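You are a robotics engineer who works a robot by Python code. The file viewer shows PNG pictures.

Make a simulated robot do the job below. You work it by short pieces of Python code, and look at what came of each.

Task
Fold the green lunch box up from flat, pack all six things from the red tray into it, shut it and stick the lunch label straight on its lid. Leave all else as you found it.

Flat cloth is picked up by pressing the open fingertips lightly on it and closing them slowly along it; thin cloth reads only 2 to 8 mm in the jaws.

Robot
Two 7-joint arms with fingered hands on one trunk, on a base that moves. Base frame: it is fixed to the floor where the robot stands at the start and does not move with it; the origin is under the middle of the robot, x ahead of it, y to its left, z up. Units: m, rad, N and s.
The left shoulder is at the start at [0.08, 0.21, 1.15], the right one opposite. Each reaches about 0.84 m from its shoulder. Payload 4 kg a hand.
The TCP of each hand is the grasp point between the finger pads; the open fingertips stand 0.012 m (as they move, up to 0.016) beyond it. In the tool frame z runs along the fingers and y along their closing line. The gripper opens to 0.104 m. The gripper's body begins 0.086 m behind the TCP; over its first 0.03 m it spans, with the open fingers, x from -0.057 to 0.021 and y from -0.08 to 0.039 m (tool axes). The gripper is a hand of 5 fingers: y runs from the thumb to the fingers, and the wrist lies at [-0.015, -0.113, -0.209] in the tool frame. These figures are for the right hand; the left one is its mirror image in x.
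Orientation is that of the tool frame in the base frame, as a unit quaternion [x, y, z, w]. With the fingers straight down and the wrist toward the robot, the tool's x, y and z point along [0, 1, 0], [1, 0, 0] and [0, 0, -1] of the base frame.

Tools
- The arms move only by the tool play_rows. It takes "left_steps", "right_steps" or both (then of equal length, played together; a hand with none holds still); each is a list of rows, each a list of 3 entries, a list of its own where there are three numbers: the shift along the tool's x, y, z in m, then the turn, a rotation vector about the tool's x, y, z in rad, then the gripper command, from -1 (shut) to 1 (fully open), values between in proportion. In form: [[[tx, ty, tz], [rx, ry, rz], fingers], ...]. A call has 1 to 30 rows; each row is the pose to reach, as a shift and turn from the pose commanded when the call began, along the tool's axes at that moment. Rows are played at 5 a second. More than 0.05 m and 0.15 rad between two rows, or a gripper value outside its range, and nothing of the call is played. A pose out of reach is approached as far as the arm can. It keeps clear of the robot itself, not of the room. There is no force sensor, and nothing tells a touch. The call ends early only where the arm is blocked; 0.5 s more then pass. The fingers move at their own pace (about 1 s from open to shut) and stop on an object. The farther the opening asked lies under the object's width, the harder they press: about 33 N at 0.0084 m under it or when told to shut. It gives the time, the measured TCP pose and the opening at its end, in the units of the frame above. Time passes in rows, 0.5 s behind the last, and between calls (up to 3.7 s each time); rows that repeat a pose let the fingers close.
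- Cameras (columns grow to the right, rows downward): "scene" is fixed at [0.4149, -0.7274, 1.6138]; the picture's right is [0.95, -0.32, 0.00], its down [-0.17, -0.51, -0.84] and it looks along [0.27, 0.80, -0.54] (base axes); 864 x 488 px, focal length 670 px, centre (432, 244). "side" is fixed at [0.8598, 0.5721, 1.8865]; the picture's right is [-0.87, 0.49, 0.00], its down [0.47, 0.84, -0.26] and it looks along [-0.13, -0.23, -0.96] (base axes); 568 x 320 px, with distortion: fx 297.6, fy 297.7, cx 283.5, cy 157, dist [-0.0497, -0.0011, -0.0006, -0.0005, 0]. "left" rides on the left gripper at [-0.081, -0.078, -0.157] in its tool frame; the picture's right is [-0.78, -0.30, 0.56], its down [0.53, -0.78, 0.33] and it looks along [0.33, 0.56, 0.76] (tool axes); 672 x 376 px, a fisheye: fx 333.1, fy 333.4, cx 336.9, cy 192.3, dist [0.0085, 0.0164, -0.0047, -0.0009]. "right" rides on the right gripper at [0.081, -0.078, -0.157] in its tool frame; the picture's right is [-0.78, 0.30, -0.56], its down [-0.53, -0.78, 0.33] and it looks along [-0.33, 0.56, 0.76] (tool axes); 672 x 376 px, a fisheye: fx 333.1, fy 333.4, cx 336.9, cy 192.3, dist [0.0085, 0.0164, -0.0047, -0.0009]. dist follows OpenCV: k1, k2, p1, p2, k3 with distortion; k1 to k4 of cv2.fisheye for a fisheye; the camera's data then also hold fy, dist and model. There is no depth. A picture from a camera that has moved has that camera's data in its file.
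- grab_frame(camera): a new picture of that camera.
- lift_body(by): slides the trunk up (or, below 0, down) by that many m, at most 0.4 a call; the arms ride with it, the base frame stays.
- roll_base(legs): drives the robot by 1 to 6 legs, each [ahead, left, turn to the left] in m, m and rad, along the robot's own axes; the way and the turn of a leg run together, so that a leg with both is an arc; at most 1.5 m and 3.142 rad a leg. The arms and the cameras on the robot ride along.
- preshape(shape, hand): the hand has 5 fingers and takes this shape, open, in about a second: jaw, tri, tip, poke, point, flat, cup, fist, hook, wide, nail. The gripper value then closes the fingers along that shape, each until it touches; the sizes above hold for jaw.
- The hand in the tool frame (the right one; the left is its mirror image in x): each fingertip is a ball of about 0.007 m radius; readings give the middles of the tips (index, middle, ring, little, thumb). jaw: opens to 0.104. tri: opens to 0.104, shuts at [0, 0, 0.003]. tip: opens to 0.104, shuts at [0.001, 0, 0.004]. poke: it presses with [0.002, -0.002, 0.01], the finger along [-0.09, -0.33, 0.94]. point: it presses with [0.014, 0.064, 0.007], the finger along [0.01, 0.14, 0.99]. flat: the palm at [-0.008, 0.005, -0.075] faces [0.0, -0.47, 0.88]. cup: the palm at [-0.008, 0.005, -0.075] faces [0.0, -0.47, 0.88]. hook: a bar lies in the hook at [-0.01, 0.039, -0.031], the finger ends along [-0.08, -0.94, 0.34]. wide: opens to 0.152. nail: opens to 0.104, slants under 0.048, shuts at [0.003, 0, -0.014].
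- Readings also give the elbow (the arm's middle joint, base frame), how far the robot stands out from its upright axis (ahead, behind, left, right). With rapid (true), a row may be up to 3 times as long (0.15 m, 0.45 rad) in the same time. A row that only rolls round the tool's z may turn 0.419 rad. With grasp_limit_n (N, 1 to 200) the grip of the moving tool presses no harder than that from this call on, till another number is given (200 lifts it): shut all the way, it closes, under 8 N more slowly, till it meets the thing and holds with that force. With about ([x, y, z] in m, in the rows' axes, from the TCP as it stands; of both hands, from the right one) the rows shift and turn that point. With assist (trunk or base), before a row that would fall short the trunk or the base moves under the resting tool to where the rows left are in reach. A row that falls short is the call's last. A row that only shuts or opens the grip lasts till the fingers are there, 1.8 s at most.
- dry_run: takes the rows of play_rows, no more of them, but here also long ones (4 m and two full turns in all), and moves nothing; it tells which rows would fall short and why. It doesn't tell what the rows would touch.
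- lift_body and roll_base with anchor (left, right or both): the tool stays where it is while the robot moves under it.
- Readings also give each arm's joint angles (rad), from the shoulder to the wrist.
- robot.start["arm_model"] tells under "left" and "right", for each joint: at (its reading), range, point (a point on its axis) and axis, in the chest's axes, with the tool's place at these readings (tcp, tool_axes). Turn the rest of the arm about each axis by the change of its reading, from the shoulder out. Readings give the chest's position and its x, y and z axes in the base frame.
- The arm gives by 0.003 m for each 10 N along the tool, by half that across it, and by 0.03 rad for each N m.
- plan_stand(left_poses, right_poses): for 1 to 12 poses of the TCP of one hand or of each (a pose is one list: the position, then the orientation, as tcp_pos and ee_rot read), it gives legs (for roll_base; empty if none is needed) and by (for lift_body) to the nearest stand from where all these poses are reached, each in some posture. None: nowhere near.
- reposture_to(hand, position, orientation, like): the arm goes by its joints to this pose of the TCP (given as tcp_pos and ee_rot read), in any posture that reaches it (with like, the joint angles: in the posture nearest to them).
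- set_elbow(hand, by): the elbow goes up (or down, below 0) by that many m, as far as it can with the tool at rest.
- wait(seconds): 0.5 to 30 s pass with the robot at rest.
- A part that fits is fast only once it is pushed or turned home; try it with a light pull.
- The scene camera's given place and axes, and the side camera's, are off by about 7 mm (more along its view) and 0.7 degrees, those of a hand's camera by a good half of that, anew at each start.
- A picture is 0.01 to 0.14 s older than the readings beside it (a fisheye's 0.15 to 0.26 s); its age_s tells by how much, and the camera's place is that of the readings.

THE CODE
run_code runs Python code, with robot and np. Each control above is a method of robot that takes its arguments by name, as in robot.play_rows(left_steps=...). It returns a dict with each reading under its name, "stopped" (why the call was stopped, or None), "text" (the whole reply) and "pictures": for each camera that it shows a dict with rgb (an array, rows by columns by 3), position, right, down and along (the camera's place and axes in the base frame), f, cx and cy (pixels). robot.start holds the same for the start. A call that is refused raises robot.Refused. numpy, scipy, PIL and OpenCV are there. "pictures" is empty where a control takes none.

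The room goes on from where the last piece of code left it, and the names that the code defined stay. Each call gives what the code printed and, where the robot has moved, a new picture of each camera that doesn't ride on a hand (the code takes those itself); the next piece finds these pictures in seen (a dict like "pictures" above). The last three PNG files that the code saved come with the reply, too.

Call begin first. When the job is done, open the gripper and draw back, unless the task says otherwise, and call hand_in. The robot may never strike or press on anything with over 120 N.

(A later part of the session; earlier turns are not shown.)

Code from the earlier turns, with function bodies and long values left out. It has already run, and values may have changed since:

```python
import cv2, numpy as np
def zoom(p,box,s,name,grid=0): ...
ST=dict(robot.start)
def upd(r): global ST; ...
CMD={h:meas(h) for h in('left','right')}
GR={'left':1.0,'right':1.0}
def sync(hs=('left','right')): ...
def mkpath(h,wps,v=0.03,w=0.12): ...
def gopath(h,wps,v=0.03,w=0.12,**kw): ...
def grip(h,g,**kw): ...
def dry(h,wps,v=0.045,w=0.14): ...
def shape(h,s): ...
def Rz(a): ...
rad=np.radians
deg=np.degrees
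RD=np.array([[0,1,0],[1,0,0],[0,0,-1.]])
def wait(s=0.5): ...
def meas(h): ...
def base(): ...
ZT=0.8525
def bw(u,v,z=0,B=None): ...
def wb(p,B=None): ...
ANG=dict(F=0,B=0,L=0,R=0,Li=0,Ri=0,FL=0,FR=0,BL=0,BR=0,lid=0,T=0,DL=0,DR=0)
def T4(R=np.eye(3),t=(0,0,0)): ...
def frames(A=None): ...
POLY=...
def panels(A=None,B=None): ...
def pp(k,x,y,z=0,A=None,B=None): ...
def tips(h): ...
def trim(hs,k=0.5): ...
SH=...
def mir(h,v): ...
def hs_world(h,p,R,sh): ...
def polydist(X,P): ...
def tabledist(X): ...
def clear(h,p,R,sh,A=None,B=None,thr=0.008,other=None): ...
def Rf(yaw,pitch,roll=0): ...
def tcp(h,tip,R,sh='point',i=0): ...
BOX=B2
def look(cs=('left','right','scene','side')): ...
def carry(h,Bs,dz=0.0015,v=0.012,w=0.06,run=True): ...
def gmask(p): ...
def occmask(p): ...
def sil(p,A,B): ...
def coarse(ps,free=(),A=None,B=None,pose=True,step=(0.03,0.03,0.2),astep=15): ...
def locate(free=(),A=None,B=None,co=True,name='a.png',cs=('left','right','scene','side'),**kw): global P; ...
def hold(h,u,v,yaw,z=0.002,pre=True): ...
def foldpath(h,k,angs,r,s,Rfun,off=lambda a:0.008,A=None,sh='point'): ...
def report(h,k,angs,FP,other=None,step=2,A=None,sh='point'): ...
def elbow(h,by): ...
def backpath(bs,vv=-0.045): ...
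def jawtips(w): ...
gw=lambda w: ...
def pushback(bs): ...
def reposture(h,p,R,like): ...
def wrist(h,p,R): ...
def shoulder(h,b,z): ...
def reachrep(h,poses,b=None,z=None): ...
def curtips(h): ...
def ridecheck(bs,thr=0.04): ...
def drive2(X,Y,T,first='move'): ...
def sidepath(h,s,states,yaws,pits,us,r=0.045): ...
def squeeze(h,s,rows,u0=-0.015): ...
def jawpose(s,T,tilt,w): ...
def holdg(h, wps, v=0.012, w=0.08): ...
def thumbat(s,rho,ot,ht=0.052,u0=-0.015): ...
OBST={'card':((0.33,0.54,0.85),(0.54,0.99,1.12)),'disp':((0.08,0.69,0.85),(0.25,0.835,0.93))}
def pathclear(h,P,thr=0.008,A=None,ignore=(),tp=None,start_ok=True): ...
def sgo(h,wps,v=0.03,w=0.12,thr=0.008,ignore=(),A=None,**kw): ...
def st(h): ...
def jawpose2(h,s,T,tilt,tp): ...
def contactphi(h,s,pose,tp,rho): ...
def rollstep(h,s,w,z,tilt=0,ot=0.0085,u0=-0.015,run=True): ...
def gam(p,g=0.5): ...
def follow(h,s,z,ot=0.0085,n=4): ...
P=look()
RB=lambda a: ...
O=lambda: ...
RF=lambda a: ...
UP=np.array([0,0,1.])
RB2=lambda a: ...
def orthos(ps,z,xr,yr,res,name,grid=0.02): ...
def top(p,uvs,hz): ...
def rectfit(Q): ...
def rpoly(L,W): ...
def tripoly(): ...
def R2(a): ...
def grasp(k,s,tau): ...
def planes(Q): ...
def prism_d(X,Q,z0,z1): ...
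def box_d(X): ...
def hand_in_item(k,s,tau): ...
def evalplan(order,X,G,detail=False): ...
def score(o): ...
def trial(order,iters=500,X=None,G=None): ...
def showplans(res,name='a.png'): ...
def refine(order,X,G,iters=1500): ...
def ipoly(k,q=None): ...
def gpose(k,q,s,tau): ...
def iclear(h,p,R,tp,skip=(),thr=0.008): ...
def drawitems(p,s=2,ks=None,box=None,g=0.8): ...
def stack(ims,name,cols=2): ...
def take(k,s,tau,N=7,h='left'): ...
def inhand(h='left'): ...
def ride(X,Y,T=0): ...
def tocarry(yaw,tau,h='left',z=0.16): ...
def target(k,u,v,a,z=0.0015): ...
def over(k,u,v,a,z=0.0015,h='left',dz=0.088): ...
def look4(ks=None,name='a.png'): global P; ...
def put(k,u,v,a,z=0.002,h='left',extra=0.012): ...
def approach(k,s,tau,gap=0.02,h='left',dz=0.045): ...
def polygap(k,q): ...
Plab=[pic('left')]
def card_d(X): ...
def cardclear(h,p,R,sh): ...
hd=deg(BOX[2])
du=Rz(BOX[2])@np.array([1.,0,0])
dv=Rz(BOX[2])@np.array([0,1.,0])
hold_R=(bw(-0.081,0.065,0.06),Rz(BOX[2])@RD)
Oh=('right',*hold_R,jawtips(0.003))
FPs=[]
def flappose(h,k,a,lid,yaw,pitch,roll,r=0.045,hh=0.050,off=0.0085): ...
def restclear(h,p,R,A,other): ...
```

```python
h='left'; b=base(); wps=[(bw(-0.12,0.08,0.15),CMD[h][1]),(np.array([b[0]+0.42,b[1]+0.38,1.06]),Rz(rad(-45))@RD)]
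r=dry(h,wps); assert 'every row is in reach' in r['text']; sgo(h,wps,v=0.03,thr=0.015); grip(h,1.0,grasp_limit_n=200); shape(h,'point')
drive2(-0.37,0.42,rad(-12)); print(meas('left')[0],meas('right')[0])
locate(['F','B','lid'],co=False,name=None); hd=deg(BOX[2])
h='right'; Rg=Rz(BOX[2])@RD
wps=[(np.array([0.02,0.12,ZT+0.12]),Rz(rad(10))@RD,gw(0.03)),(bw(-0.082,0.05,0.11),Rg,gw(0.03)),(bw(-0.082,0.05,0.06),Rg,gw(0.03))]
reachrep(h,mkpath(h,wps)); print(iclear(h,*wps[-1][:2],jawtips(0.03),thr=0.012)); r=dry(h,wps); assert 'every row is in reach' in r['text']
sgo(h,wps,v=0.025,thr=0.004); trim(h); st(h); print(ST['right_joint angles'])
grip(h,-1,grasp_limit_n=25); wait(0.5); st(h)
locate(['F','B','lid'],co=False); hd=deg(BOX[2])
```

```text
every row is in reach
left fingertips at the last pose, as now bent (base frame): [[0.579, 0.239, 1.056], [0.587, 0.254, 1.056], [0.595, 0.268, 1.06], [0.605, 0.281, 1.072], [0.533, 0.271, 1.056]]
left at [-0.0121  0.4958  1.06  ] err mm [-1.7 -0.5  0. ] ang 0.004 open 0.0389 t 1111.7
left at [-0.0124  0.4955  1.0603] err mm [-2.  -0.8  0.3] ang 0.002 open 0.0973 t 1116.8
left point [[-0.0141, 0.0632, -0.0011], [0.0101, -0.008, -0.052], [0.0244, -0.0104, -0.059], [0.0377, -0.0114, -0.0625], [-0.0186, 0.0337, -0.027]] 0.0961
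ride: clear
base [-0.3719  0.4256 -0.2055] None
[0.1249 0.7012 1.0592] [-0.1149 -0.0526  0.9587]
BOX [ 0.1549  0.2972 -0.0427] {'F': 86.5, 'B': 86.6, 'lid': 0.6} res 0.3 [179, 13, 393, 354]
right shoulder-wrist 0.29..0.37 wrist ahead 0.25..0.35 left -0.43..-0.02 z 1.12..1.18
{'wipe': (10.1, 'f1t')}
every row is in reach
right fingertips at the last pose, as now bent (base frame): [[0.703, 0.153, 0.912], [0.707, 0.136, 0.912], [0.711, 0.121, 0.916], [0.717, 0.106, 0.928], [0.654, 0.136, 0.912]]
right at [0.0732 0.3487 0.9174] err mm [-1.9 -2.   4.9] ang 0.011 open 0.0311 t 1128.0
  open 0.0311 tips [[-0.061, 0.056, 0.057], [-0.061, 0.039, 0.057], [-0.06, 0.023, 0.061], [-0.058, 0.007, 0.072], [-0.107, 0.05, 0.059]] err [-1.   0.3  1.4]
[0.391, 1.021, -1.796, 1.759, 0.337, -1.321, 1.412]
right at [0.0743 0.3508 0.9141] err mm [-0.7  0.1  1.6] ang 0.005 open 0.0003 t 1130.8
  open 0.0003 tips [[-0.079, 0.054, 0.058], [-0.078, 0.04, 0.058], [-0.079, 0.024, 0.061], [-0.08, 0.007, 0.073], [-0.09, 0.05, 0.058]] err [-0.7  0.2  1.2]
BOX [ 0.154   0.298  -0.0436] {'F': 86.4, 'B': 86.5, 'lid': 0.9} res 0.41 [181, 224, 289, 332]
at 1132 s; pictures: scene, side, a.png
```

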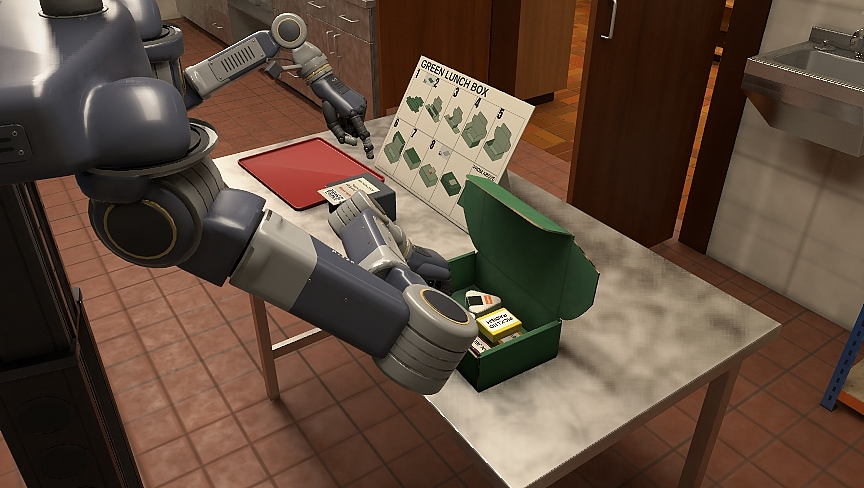

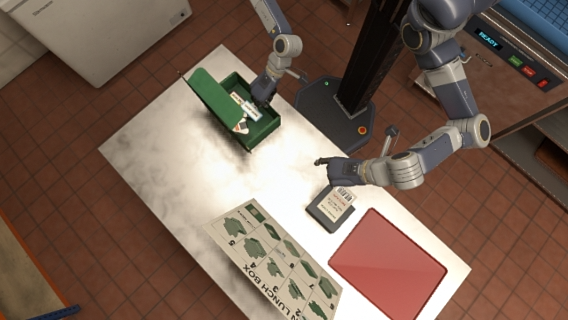

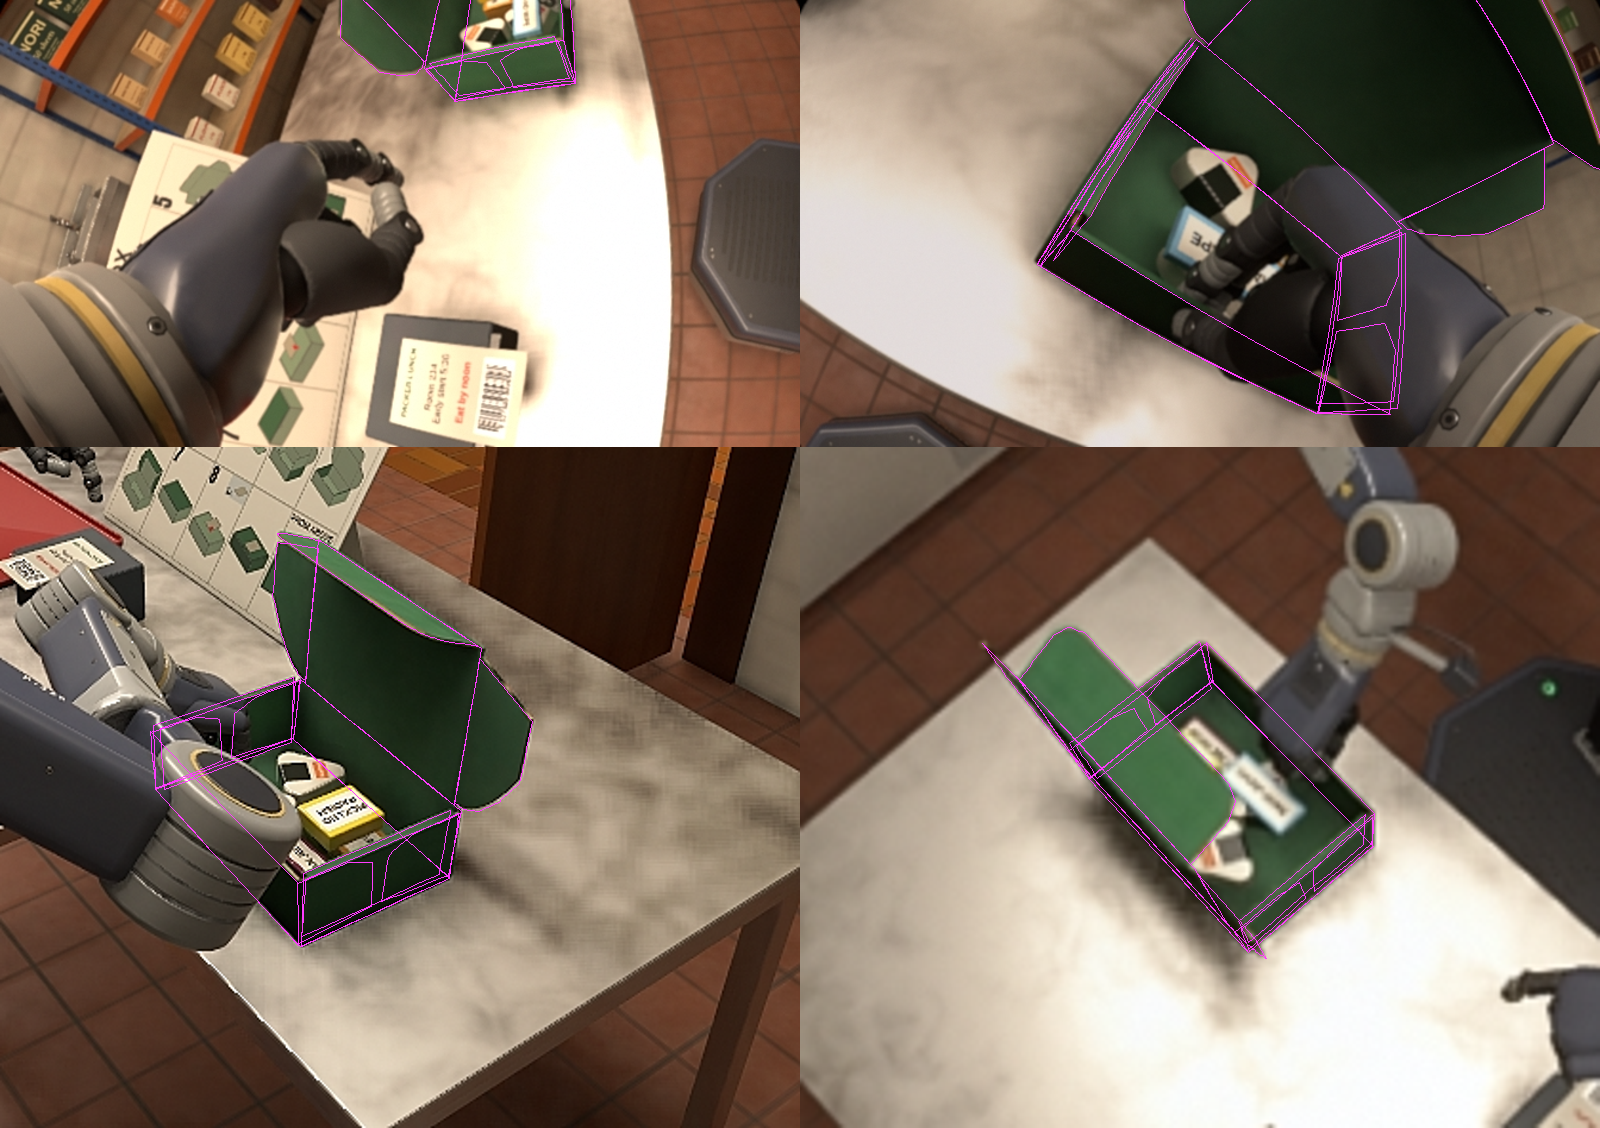

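```python
Plab.append(P['left'])
def fpose(h,k,a,lid,off=0.0085,**kw): return flappose(h,k,a,lid,np.interp(a,[0,45,90,122],[95,85,76,72]),np.interp(a,[0,122],[32,26]),np.interp(a,[0,60,122],[-40,-35,-10]),off=off,**kw)
def cgo(h,wps,v=0.025,thr=0.006,**kw):
    m=min(cardclear(h,p,R,curtips(h))[0] for p,R,_ in mkpath(h,wps,0.015,0.1)); print('card',m); assert m>0.015
    r=dry(h,wps); assert 'every row is in reach' in r['text']; sgo(h,wps,v=v,thr=thr,**kw)
h='left'; O=lambda:('right',*CMD['right'],curtips('right'))
pre=fpose(h,'DL',0,ANG['lid'],off=0.024); wps=[(pre[0]+0.06*dv+0.04*UP,pre[1]),(pre[0]+0.04*dv,pre[1]),pre]
FP=[fpose(h,'DL',a,l) for a,l in((0,2),(15,10),(30,18),(45,17),(60,13),(75,8),(90,3),(105,0),(122,-4))]; reachrep(h,wps+FP); dry(h,wps+FP)
cgo(h,wps); trim(h); print(ST['left_joint angles'])
gopath(h,[fpose(h,'DL',0,ANG['lid']),fpose(h,'DL',12,7),fpose(h,'DL',22,12)],v=0.008)
locate(['DL','lid','B'],A={'DL':22,'lid':12},co=True); st(h)
```

```text
left shoulder-wrist 0.48..0.60 wrist ahead 0.46..0.59 left 0.33..0.47 z 1.04..1.10
left hand would fall short: row 7 (row 7: joint 4 at its end (1 is at the shoulder); short by 0.012 m and 0.0 rad; another posture of the arm reaches the last pose; with assist the robot looks for a place from which the rows are in reach)
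left fingertips at the last pose, as now bent (base frame): [[0.797, 0.215, 0.979], [0.765, 0.302, 0.981], [0.774, 0.315, 0.982], [0.782, 0.325, 0.983], [0.77, 0.247, 0.983]]
card 0.051
left hand would fall short: row 7 (row 7: joint 4 at its end (1 is at the shoulder); short by 0.012 m and 0.0 rad; another posture of the arm reaches the last pose; with assist the robot looks for a place from which the rows are in reach)
left fingertips at the last pose, as now bent (base frame): [[0.843, 0.289, 0.973], [0.826, 0.38, 0.981], [0.836, 0.392, 0.977], [0.845, 0.4, 0.973], [0.825, 0.325, 0.985]]
Traceback (most recent call last):
  File "code164", line 9, in <module>
    cgo(h,wps); trim(h); print(ST['left_joint angles'])
    ~~~^^^^^^^
  File "code164", line 5, in cgo
    r=dry(h,wps); assert 'every row is in reach' in r['text']; sgo(h,wps,v=v,thr=thr,**kw)
                         ^^^^^^^^^^^^^^^^^^^^^^^^^^^^^^^^^^^^
AssertionError
at 1132 s; pictures: scene, side
```

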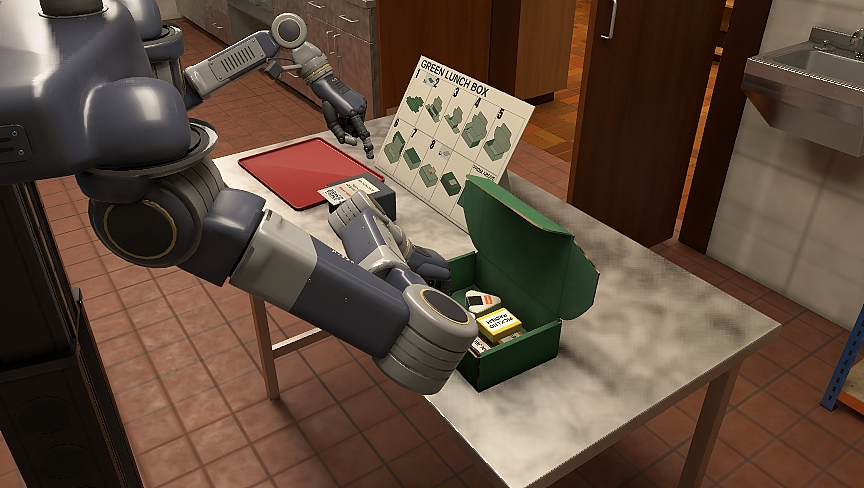

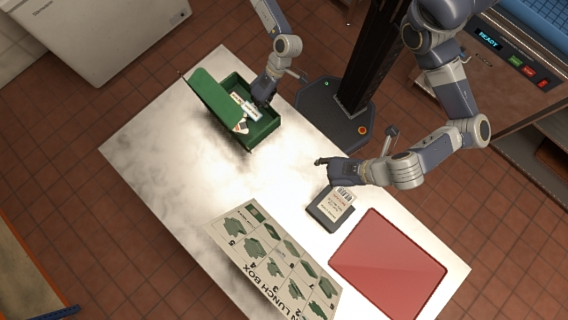

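```python
r=upd(robot.lift_body(by=-0.045,anchor='both')); print(r['stopped']); wait(0.5); sync(); GR['right']=-1; print(ST['chest position'],wb(meas('right')[0]))
locate(['F','B','lid'],co=False,name=None); hd=deg(BOX[2])
def fpose(h,k,a,lid,off=0.0085,**kw): return flappose(h,k,a,lid,np.interp(a,[0,45,90,122],[88,83,76,72]),np.interp(a,[0,122],[32,26]),np.interp(a,[0,60,122],[-50,-35,-10]),off=off,**kw)
h='left'
pre=fpose(h,'DL',0,ANG['lid'],off=0.022); wps=[(pre[0]+0.055*dv+0.04*UP-0.02*du,pre[1]),(pre[0]+0.04*dv,pre[1]),pre]
AL=((0,2),(15,10),(30,18),(45,17),(60,13),(75,8),(90,3),(105,0),(122,-4))
FP=[fpose(h,'DL',a,l) for a,l in AL]; reachrep(h,wps+FP); dry(h,wps+FP); print([restclear(h,*p,{'DL':a,'lid':l},O()) for p,(a,l) in zip(FP,AL)])
cgo(h,wps); trim(h); print(ST['left_joint angles'])
gopath(h,[fpose(h,'DL',0,ANG['lid']),fpose(h,'DL',12,7),fpose(h,'DL',22,12)],v=0.008)
locate(['DL','lid','B'],A={'DL':22,'lid':12},co=True); st(h)
```

```text
None
[0.2449, 0.1055, 1.2524] [-0.0821  0.0495  0.0612]
BOX [ 0.1535  0.2981 -0.0445] {'F': 86.5, 'B': 86.2, 'lid': 1.2} res 0.39 [180, 235, 264, 328]
left shoulder-wrist 0.45..0.55 wrist ahead 0.46..0.55 left 0.33..0.45 z 1.04..1.10
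every row is in reach
left fingertips at the last pose, as now bent (base frame): [[0.798, 0.215, 0.98], [0.765, 0.302, 0.982], [0.774, 0.316, 0.983], [0.783, 0.325, 0.984], [0.771, 0.247, 0.984]]
[(9.8, 'DL', 'f0m'), (11.7, 'DL', 'tht'), (14.7, 'DL', 'f0m'), (14.0, 'DL', 'f0m'), (12.3, 'DL', 'f0m'), (10.2, 'DL', 'f0m'), (8.5, 'DL', 'f0m'), (7.6, 'DL', 'f0m'), (7.5, 'DL', 'f0m')]
card 0.065
every row is in reach
left fingertips at the last pose, as now bent (base frame): [[0.841, 0.289, 0.974], [0.806, 0.374, 0.984], [0.813, 0.388, 0.978], [0.819, 0.398, 0.973], [0.817, 0.32, 0.989]]
left at [0.2352 0.4981 0.9499] err mm [-0.8 -1.4  0.5] ang 0.008 open 0.0961 t 1137.7
[0.792, 0.955, -1.038, 0.901, 1.887, -1.3, -0.681]
left at [0.1994 0.5    0.9464] err mm [ 1.2 -1.   1.3] ang 0.006 open 0.0 t 1140.4
coarse [ 0.148  0.298 -0.078 20.047 10.558 85.861]
BOX [ 0.1533  0.3    -0.0533] {'DL': 13.4, 'lid': 8.0, 'B': 89.4} res 0.5 [252, 249, 253, 290]
  open 0.0 tips [[0.07, 0.154, 0.121], [0.054, 0.246, 0.129], [0.063, 0.258, 0.122], [0.072, 0.266, 0.119], [0.052, 0.191, 0.133]] err [ 1.3 -1.1  1.4]
at 1141 s; pictures: scene, side, a.png
```

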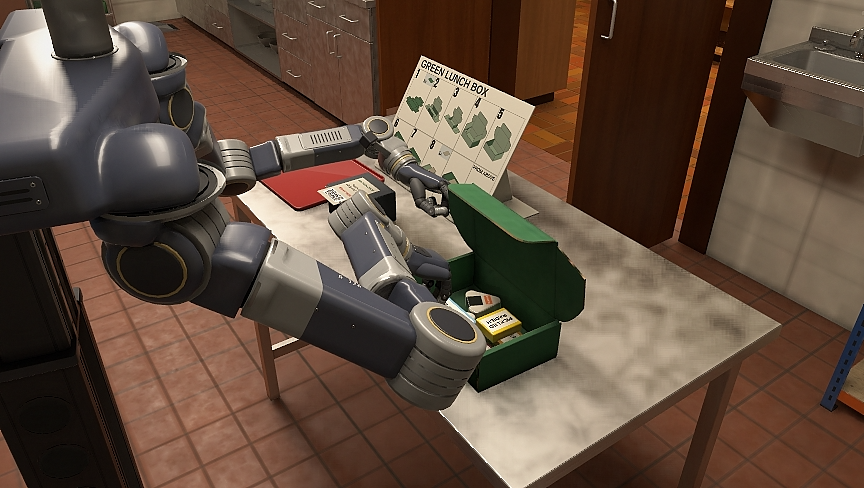

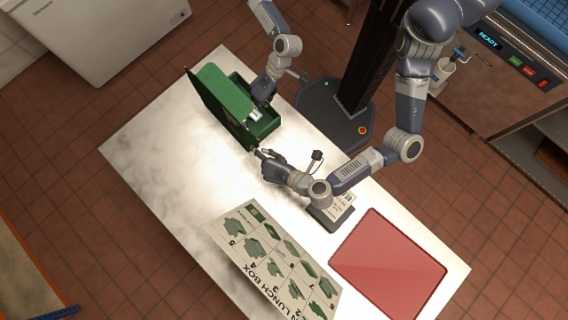

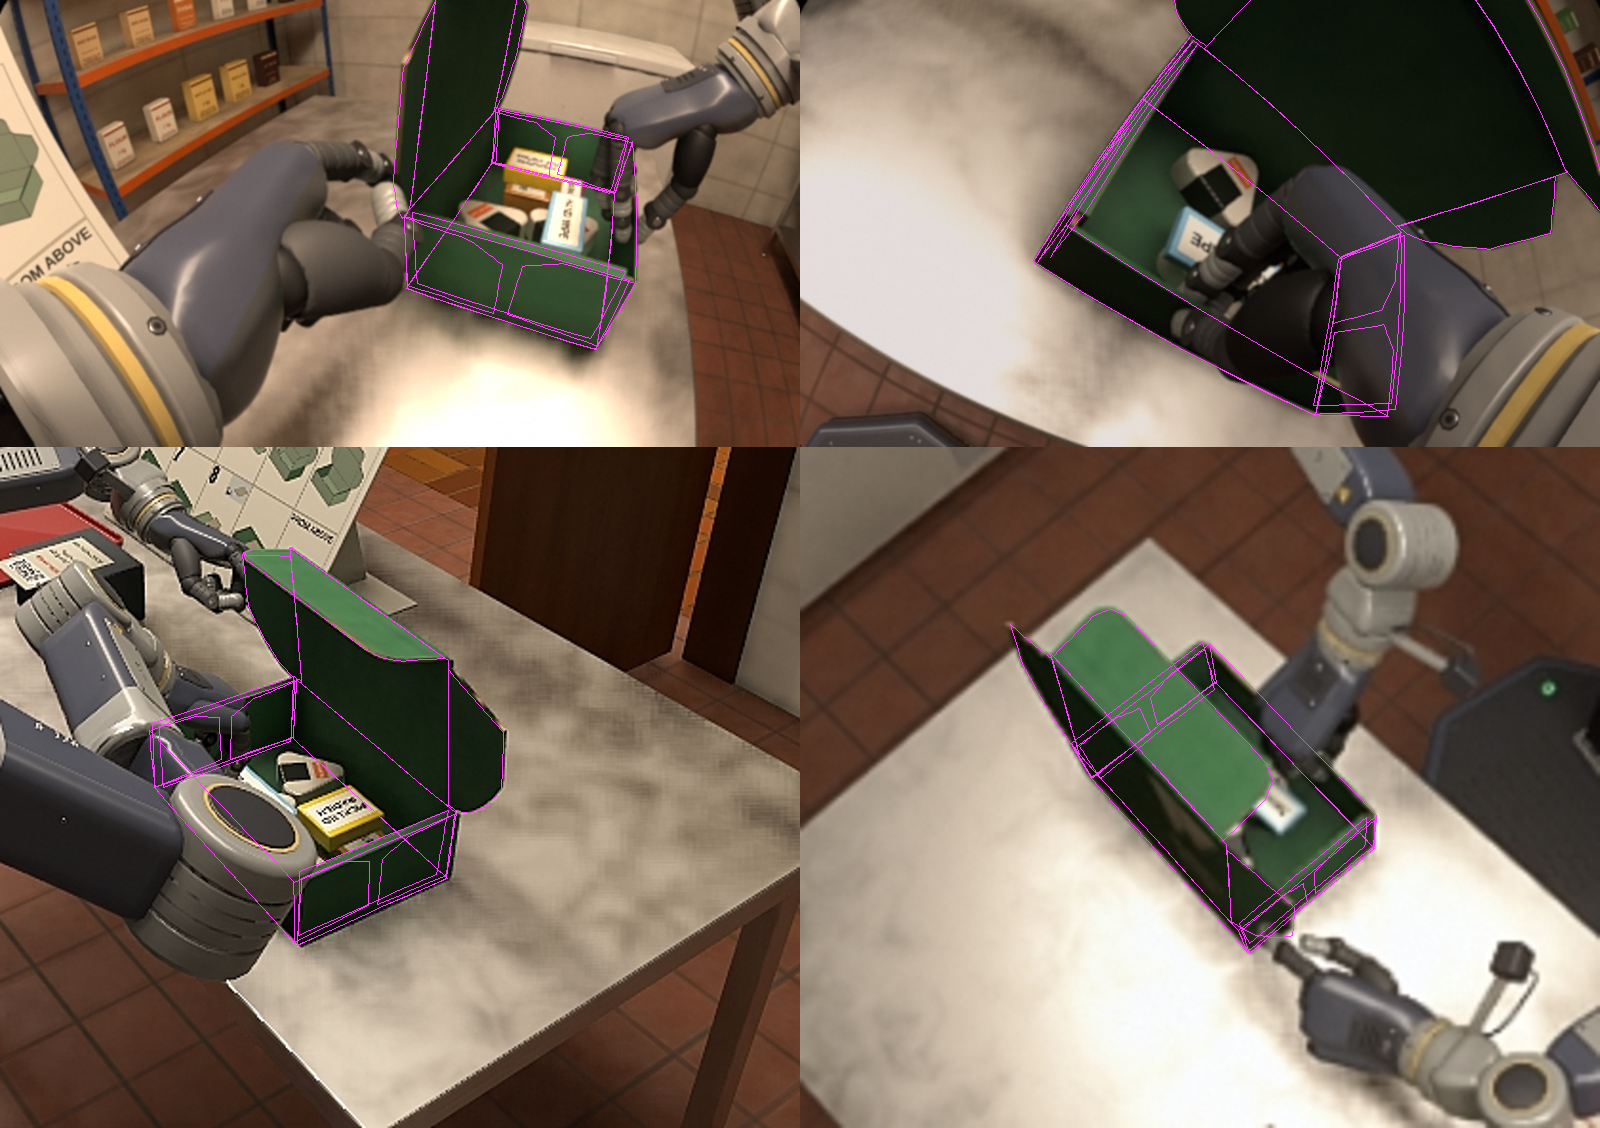

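```python
hd=deg(BOX[2])
gopath(h,[fpose(h,'DL',25,14),fpose(h,'DL',35,17),fpose(h,'DL',46,16),fpose(h,'DL',56,13)],v=0.008)
locate(['DL','lid','B'],A={'DL':52,'lid':14},co=False); st(h)
t=tips(h)[0]; F_=T4(Rz(BOX[2]),(BOX[0],BOX[1],ZT))@frames()['DL']; print('tip on flap',((t-F_[:3,3])@F_[:3,:3]).round(4))
```

```text
left at [0.1739 0.4911 0.935 ] err mm [1.4 0.4 0.9] ang 0.009 open 0.096 t 1142.7
BOX [ 0.1527  0.299  -0.0505] {'DL': 48.6, 'lid': 13.8, 'B': 90.6} res 0.55 [262, 265, 261, 283]
  open 0.096 tips [[0.04, 0.146, 0.113], [0.026, 0.237, 0.119], [0.036, 0.249, 0.113], [0.045, 0.257, 0.111], [0.023, 0.182, 0.124]] err [1.7 0.1 0.7]
tip on flap [ 0.0441 -0.0498 -0.0077]
at 1143 s; pictures: scene, side, a.png
```

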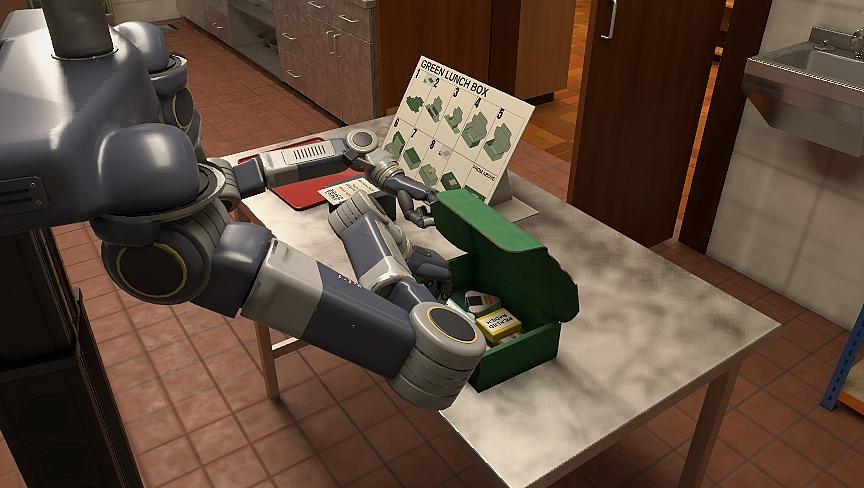

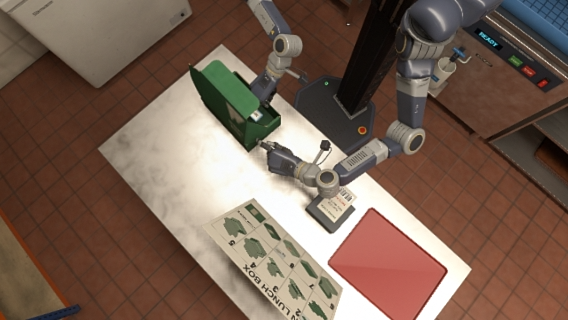

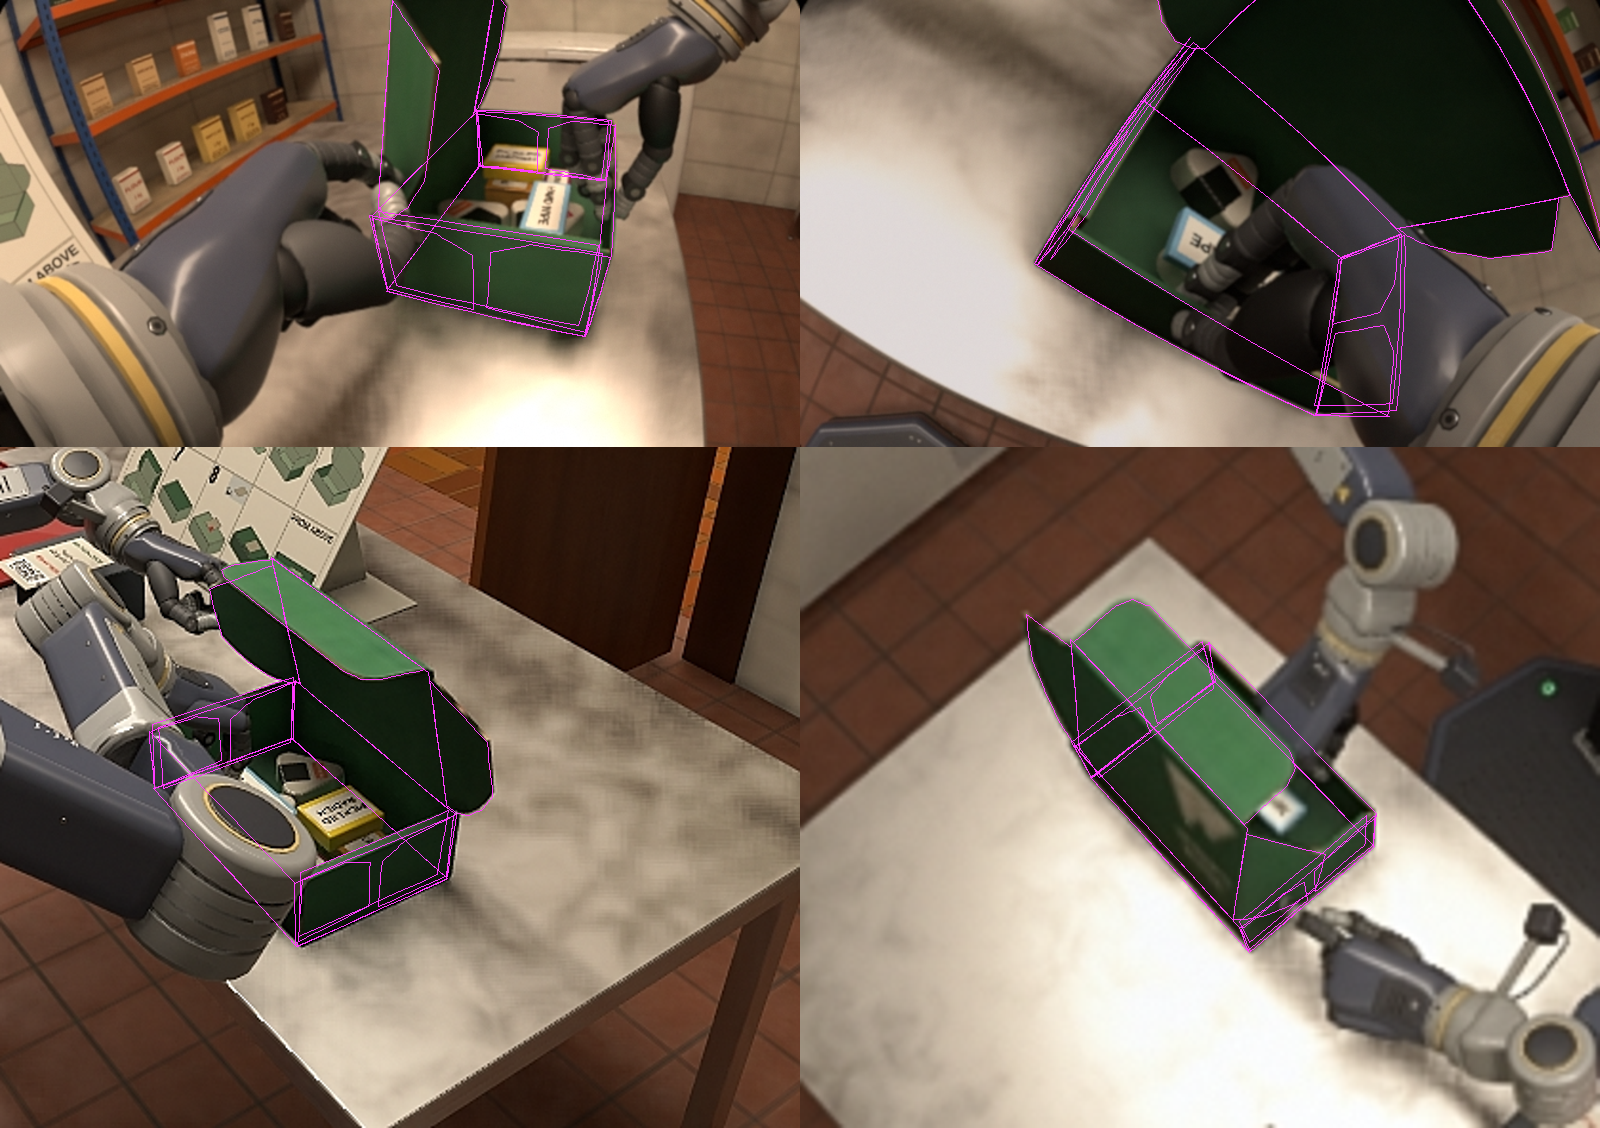

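```python
print(BOX, ANG)
print(base())
for h in ('left','right'):
    print(h, meas(h)[0], GR[h])
```

```text
[np.float64(0.15270413879303119), np.float64(0.2989689750824198), np.float64(-0.05046012389425261)] {'F': 86.47721636515405, 'B': 90.59944584873456, 'L': 89, 'R': 89, 'Li': 180, 'Ri': 180, 'FL': 90, 'FR': 90, 'BL': 90, 'BR': 90, 'lid': 13.833842481032228, 'T': 68, 'DL': 48.59768217358384, 'DR': 0}
[-0.3719  0.4256 -0.2055]
left [0.1741 0.4909 0.9348] 1.0
right [0.0742 0.3507 0.9139] -1
at 1143 s; pictures: none, as the robot has not moved
```

```python
print(POLY['DL'], POLY['T'], POLY['lid'])
for a,lid in ((48,14),(66,11),(78,7),(90,3),(105,0),(122,-4)):
    Pn=panels({'DL':a,'lid':lid})['DL']
    print(a,lid,[np.round(wb(p),3).tolist() for p in Pn])
h='left'
gopath(h,[(*fpose(h,'DL',a,lid),1) for a,lid in ((66,11),(78,9))],v=0.008)
locate(['DL','lid','B'],A={'DL':70,'lid':12},co=False); print(BOX,ANG)
```

```text
[[ 0.    -0.003]
 [ 0.012 -0.004]
 [ 0.028 -0.013]
 [ 0.048 -0.036]
 [ 0.065 -0.066]
 [ 0.065 -0.125]
 [ 0.    -0.147]] [(0, -0.107), (0.045, -0.107), (0.059, -0.101), (0.065, -0.087), (0.065, 0.087), (0.059, 0.101), (0.045, 0.107), (0, 0.107)] [(0, -0.111), (0.156, -0.111), (0.156, 0.111), (0, 0.111)]
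48 14 [[0.078, 0.111, 0.075], [0.07, 0.119, 0.074], [0.056, 0.13, 0.079], [0.036, 0.143, 0.098], [0.016, 0.154, 0.124], [0.001, 0.154, 0.181], [0.042, 0.111, 0.214]]
66 11 [[0.079, 0.111, 0.075], [0.068, 0.116, 0.074], [0.052, 0.122, 0.08], [0.029, 0.131, 0.098], [0.008, 0.137, 0.125], [-0.004, 0.137, 0.183], [0.05, 0.111, 0.216]]
78 7 [[0.079, 0.111, 0.075], [0.067, 0.113, 0.074], [0.05, 0.117, 0.081], [0.028, 0.121, 0.101], [0.007, 0.125, 0.129], [-0.0, 0.125, 0.187], [0.06, 0.111, 0.218]]
90 3 [[0.079, 0.111, 0.075], [0.067, 0.111, 0.075], [0.05, 0.111, 0.083], [0.029, 0.111, 0.105], [0.01, 0.111, 0.134], [0.007, 0.111, 0.193], [0.07, 0.111, 0.219]]
105 0 [[0.079, 0.111, 0.075], [0.068, 0.108, 0.076], [0.052, 0.104, 0.085], [0.033, 0.099, 0.108], [0.016, 0.094, 0.137], [0.015, 0.094, 0.196], [0.078, 0.111, 0.219]]
122 -4 [[0.079, 0.111, 0.075], [0.069, 0.105, 0.077], [0.056, 0.096, 0.086], [0.041, 0.086, 0.11], [0.028, 0.077, 0.141], [0.032, 0.077, 0.2], [0.088, 0.111, 0.219]]
left at [0.169  0.4754 0.9324] err mm [ 2.5 -0.6  1.1] ang 0.009 open 0.0001 t 1144.5
BOX [ 0.1524  0.2984 -0.0453] {'DL': 78.6, 'lid': 5.6, 'B': 92.2} res 0.57 [267, 250, 262, 316]
[np.float64(0.152378096428837), np.float64(0.29837862212379274), np.float64(-0.0452537152014994)] {'F': 86.47721636515405, 'B': 92.1876779466092, 'L': 89, 'R': 89, 'Li': 180, 'Ri': 180, 'FL': 90, 'FR': 90, 'BL': 90, 'BR': 90, 'lid': 5.571964170547364, 'T': 68, 'DL': 78.62402704713556, 'DR': 0}
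at 1145 s; pictures: scene, side, a.png
```

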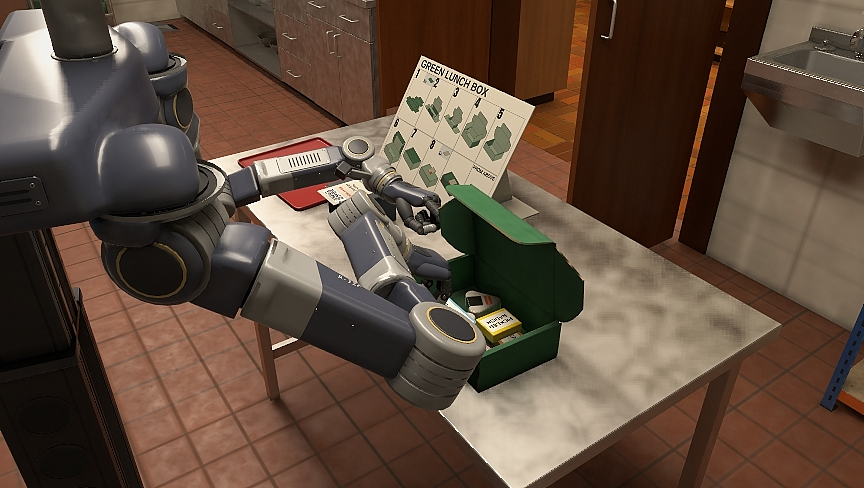

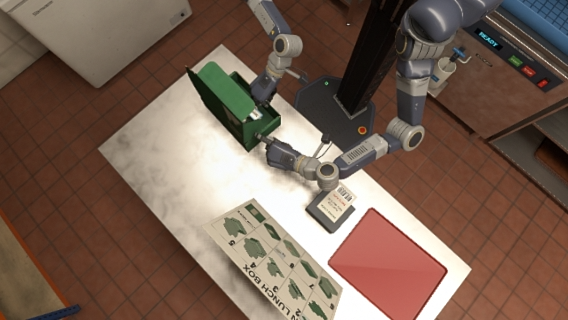

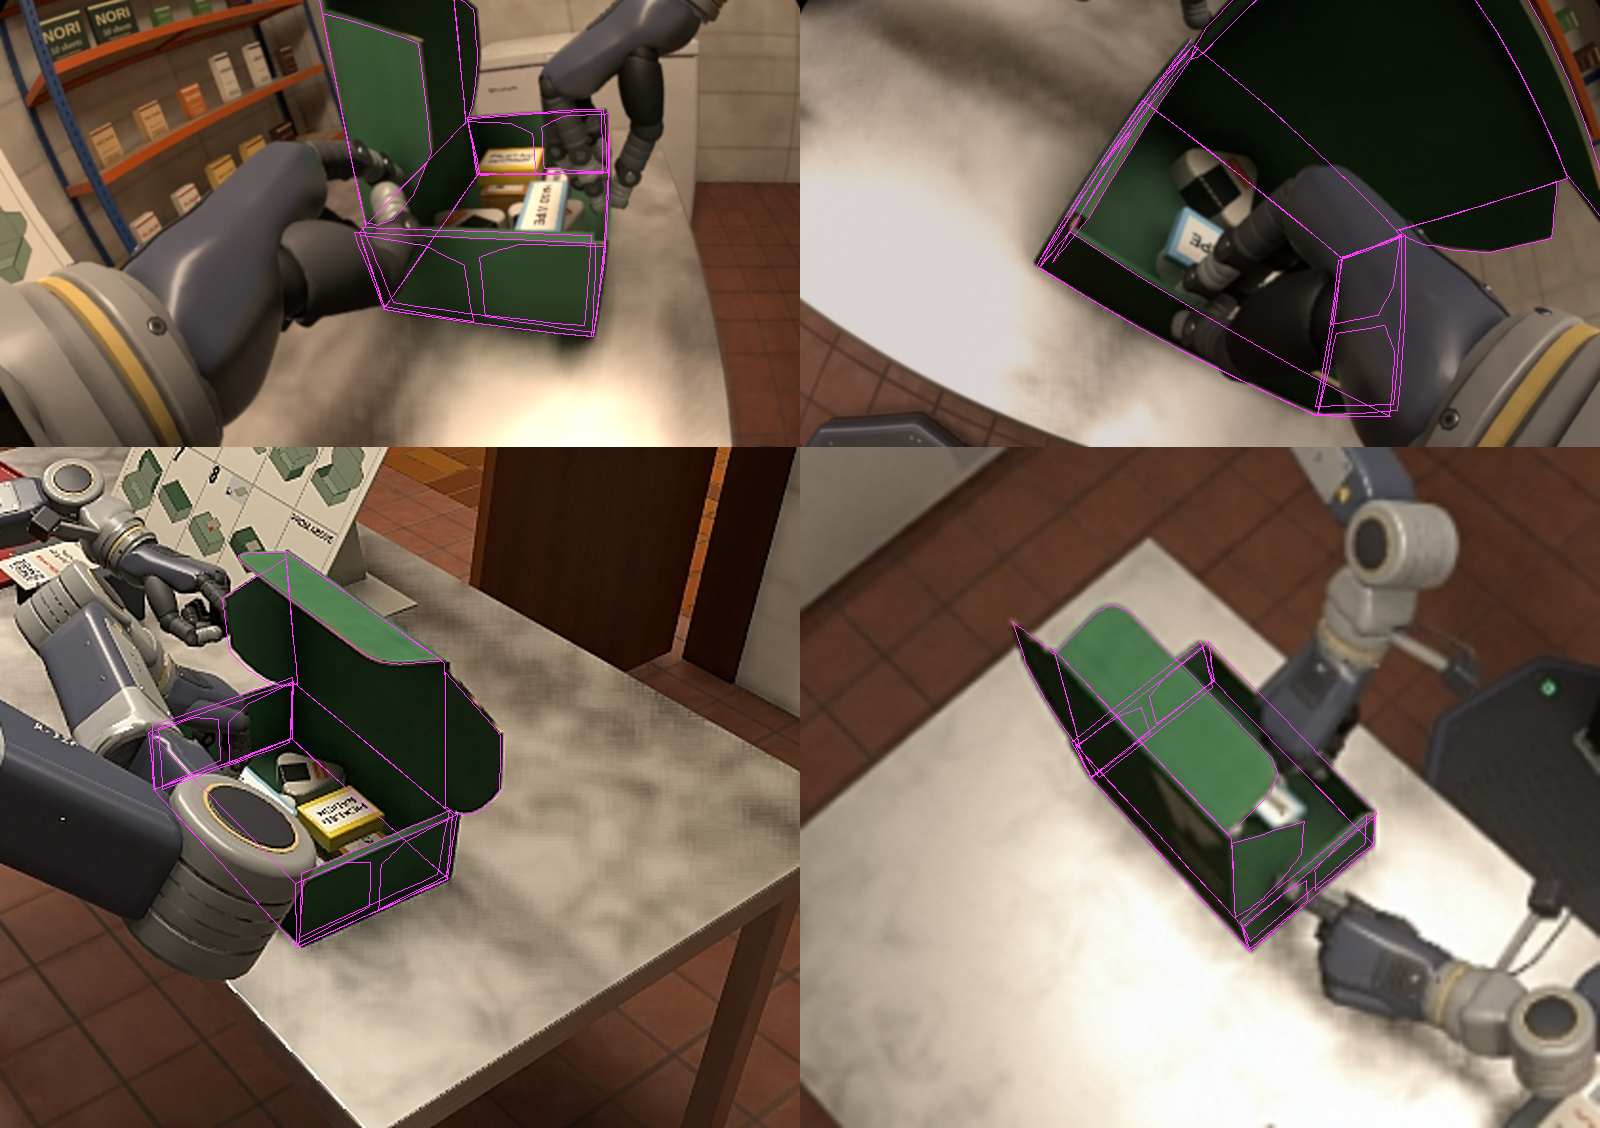

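```python
for a,lid in ((90,2),(105,-1),(122,-4)):
    print(a, clear(h,*fpose(h,'DL',a,lid),curtips(h),A={'DL':a,'lid':lid},other=O()))
gopath(h,[(*fpose(h,'DL',a,lid),1) for a,lid in ((90,2),(105,-1))],v=0.008)
locate(['DL','lid','B'],A={'DL':104,'lid':0},co=False); print(BOX,ANG)
```

```text
90 DL:f0t 1
105 DL:f0t 1
122 DL:f0t 1
left at [0.1745 0.4557 0.9385] err mm [1.2 0.6 3.1] ang 0.002 open 0.0001 t 1146.7
BOX [ 0.1481  0.2899 -0.1499] {'DL': 91.5, 'lid': 0.3, 'B': 92.3} res 0.52 [267, 240, 262, 334]
[np.float64(0.14813991822054512), np.float64(0.28989068252434674), np.float64(-0.14987224954947956)] {'F': 86.47721636515405, 'B': 92.28003090338291, 'L': 89, 'R': 89, 'Li': 180, 'Ri': 180, 'FL': 90, 'FR': 90, 'BL': 90, 'BR': 90, 'lid': 0.34801712999893153, 'T': 68, 'DL': 91.5422301658218, 'DR': 0}
at 1147 s; pictures: scene, side, a.png
```

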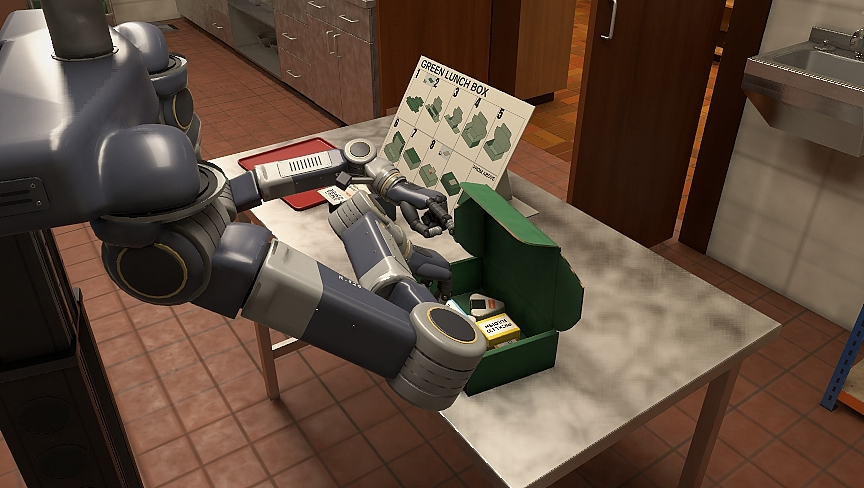

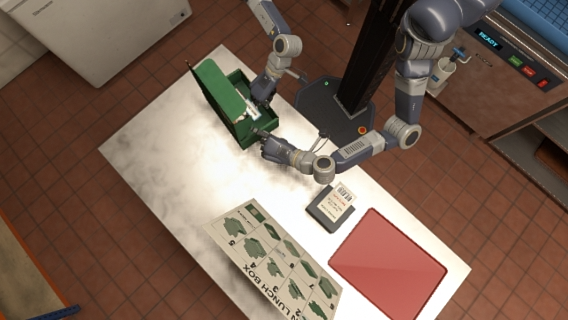

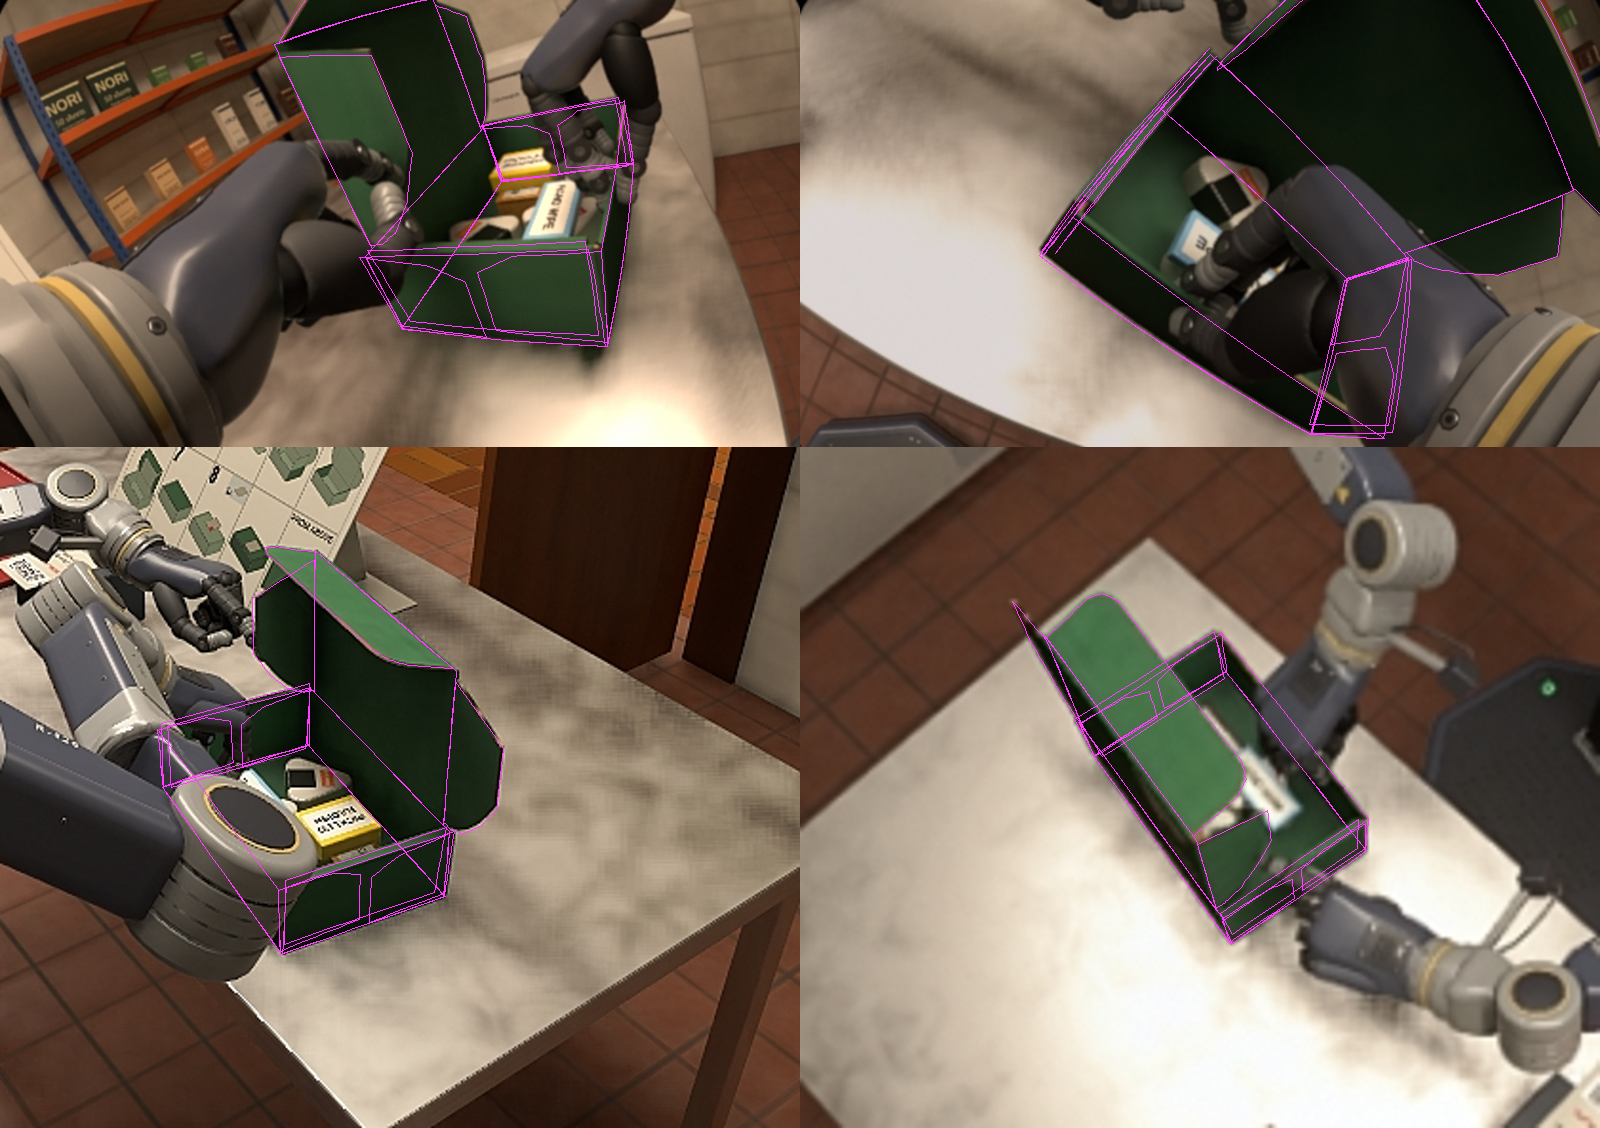

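```python
print(hd)
for a,lid in ((98,0),(106,-1)):
    print(a, clear(h,*fpose(h,'DL',a,lid),curtips(h),A={'DL':a,'lid':lid},other=O()))
gopath(h,[(*fpose(h,'DL',a,lid),1) for a,lid in ((98,0),(106,-1))],v=0.006)
locate(['DL','lid','B'],A={'DL':100,'lid':0},co=False); print(BOX,ANG)
```

```text
-3.0548625512489718
98 DL:f0t 1
106 DL:f0t 1
left at [0.1819 0.4409 0.938 ] err mm [ 1.9 -0.7  2.7] ang 0.003 open 0.0958 t 1148.4
BOX [ 0.1474  0.2901 -0.1724] {'DL': 105.5, 'lid': 0.1, 'B': 91.2} res 0.51 [275, 265, 265, 332]
[np.float64(0.14742488247499982), np.float64(0.290097152048032), np.float64(-0.17239329803122486)] {'F': 86.47721636515405, 'B': 91.15921193516154, 'L': 89, 'R': 89, 'Li': 180, 'Ri': 180, 'FL': 90, 'FR': 90, 'BL': 90, 'BR': 90, 'lid': 0.1497117047228452, 'T': 68, 'DL': 105.52087047887503, 'DR': 0}
at 1149 s; pictures: scene, side, a.png
```

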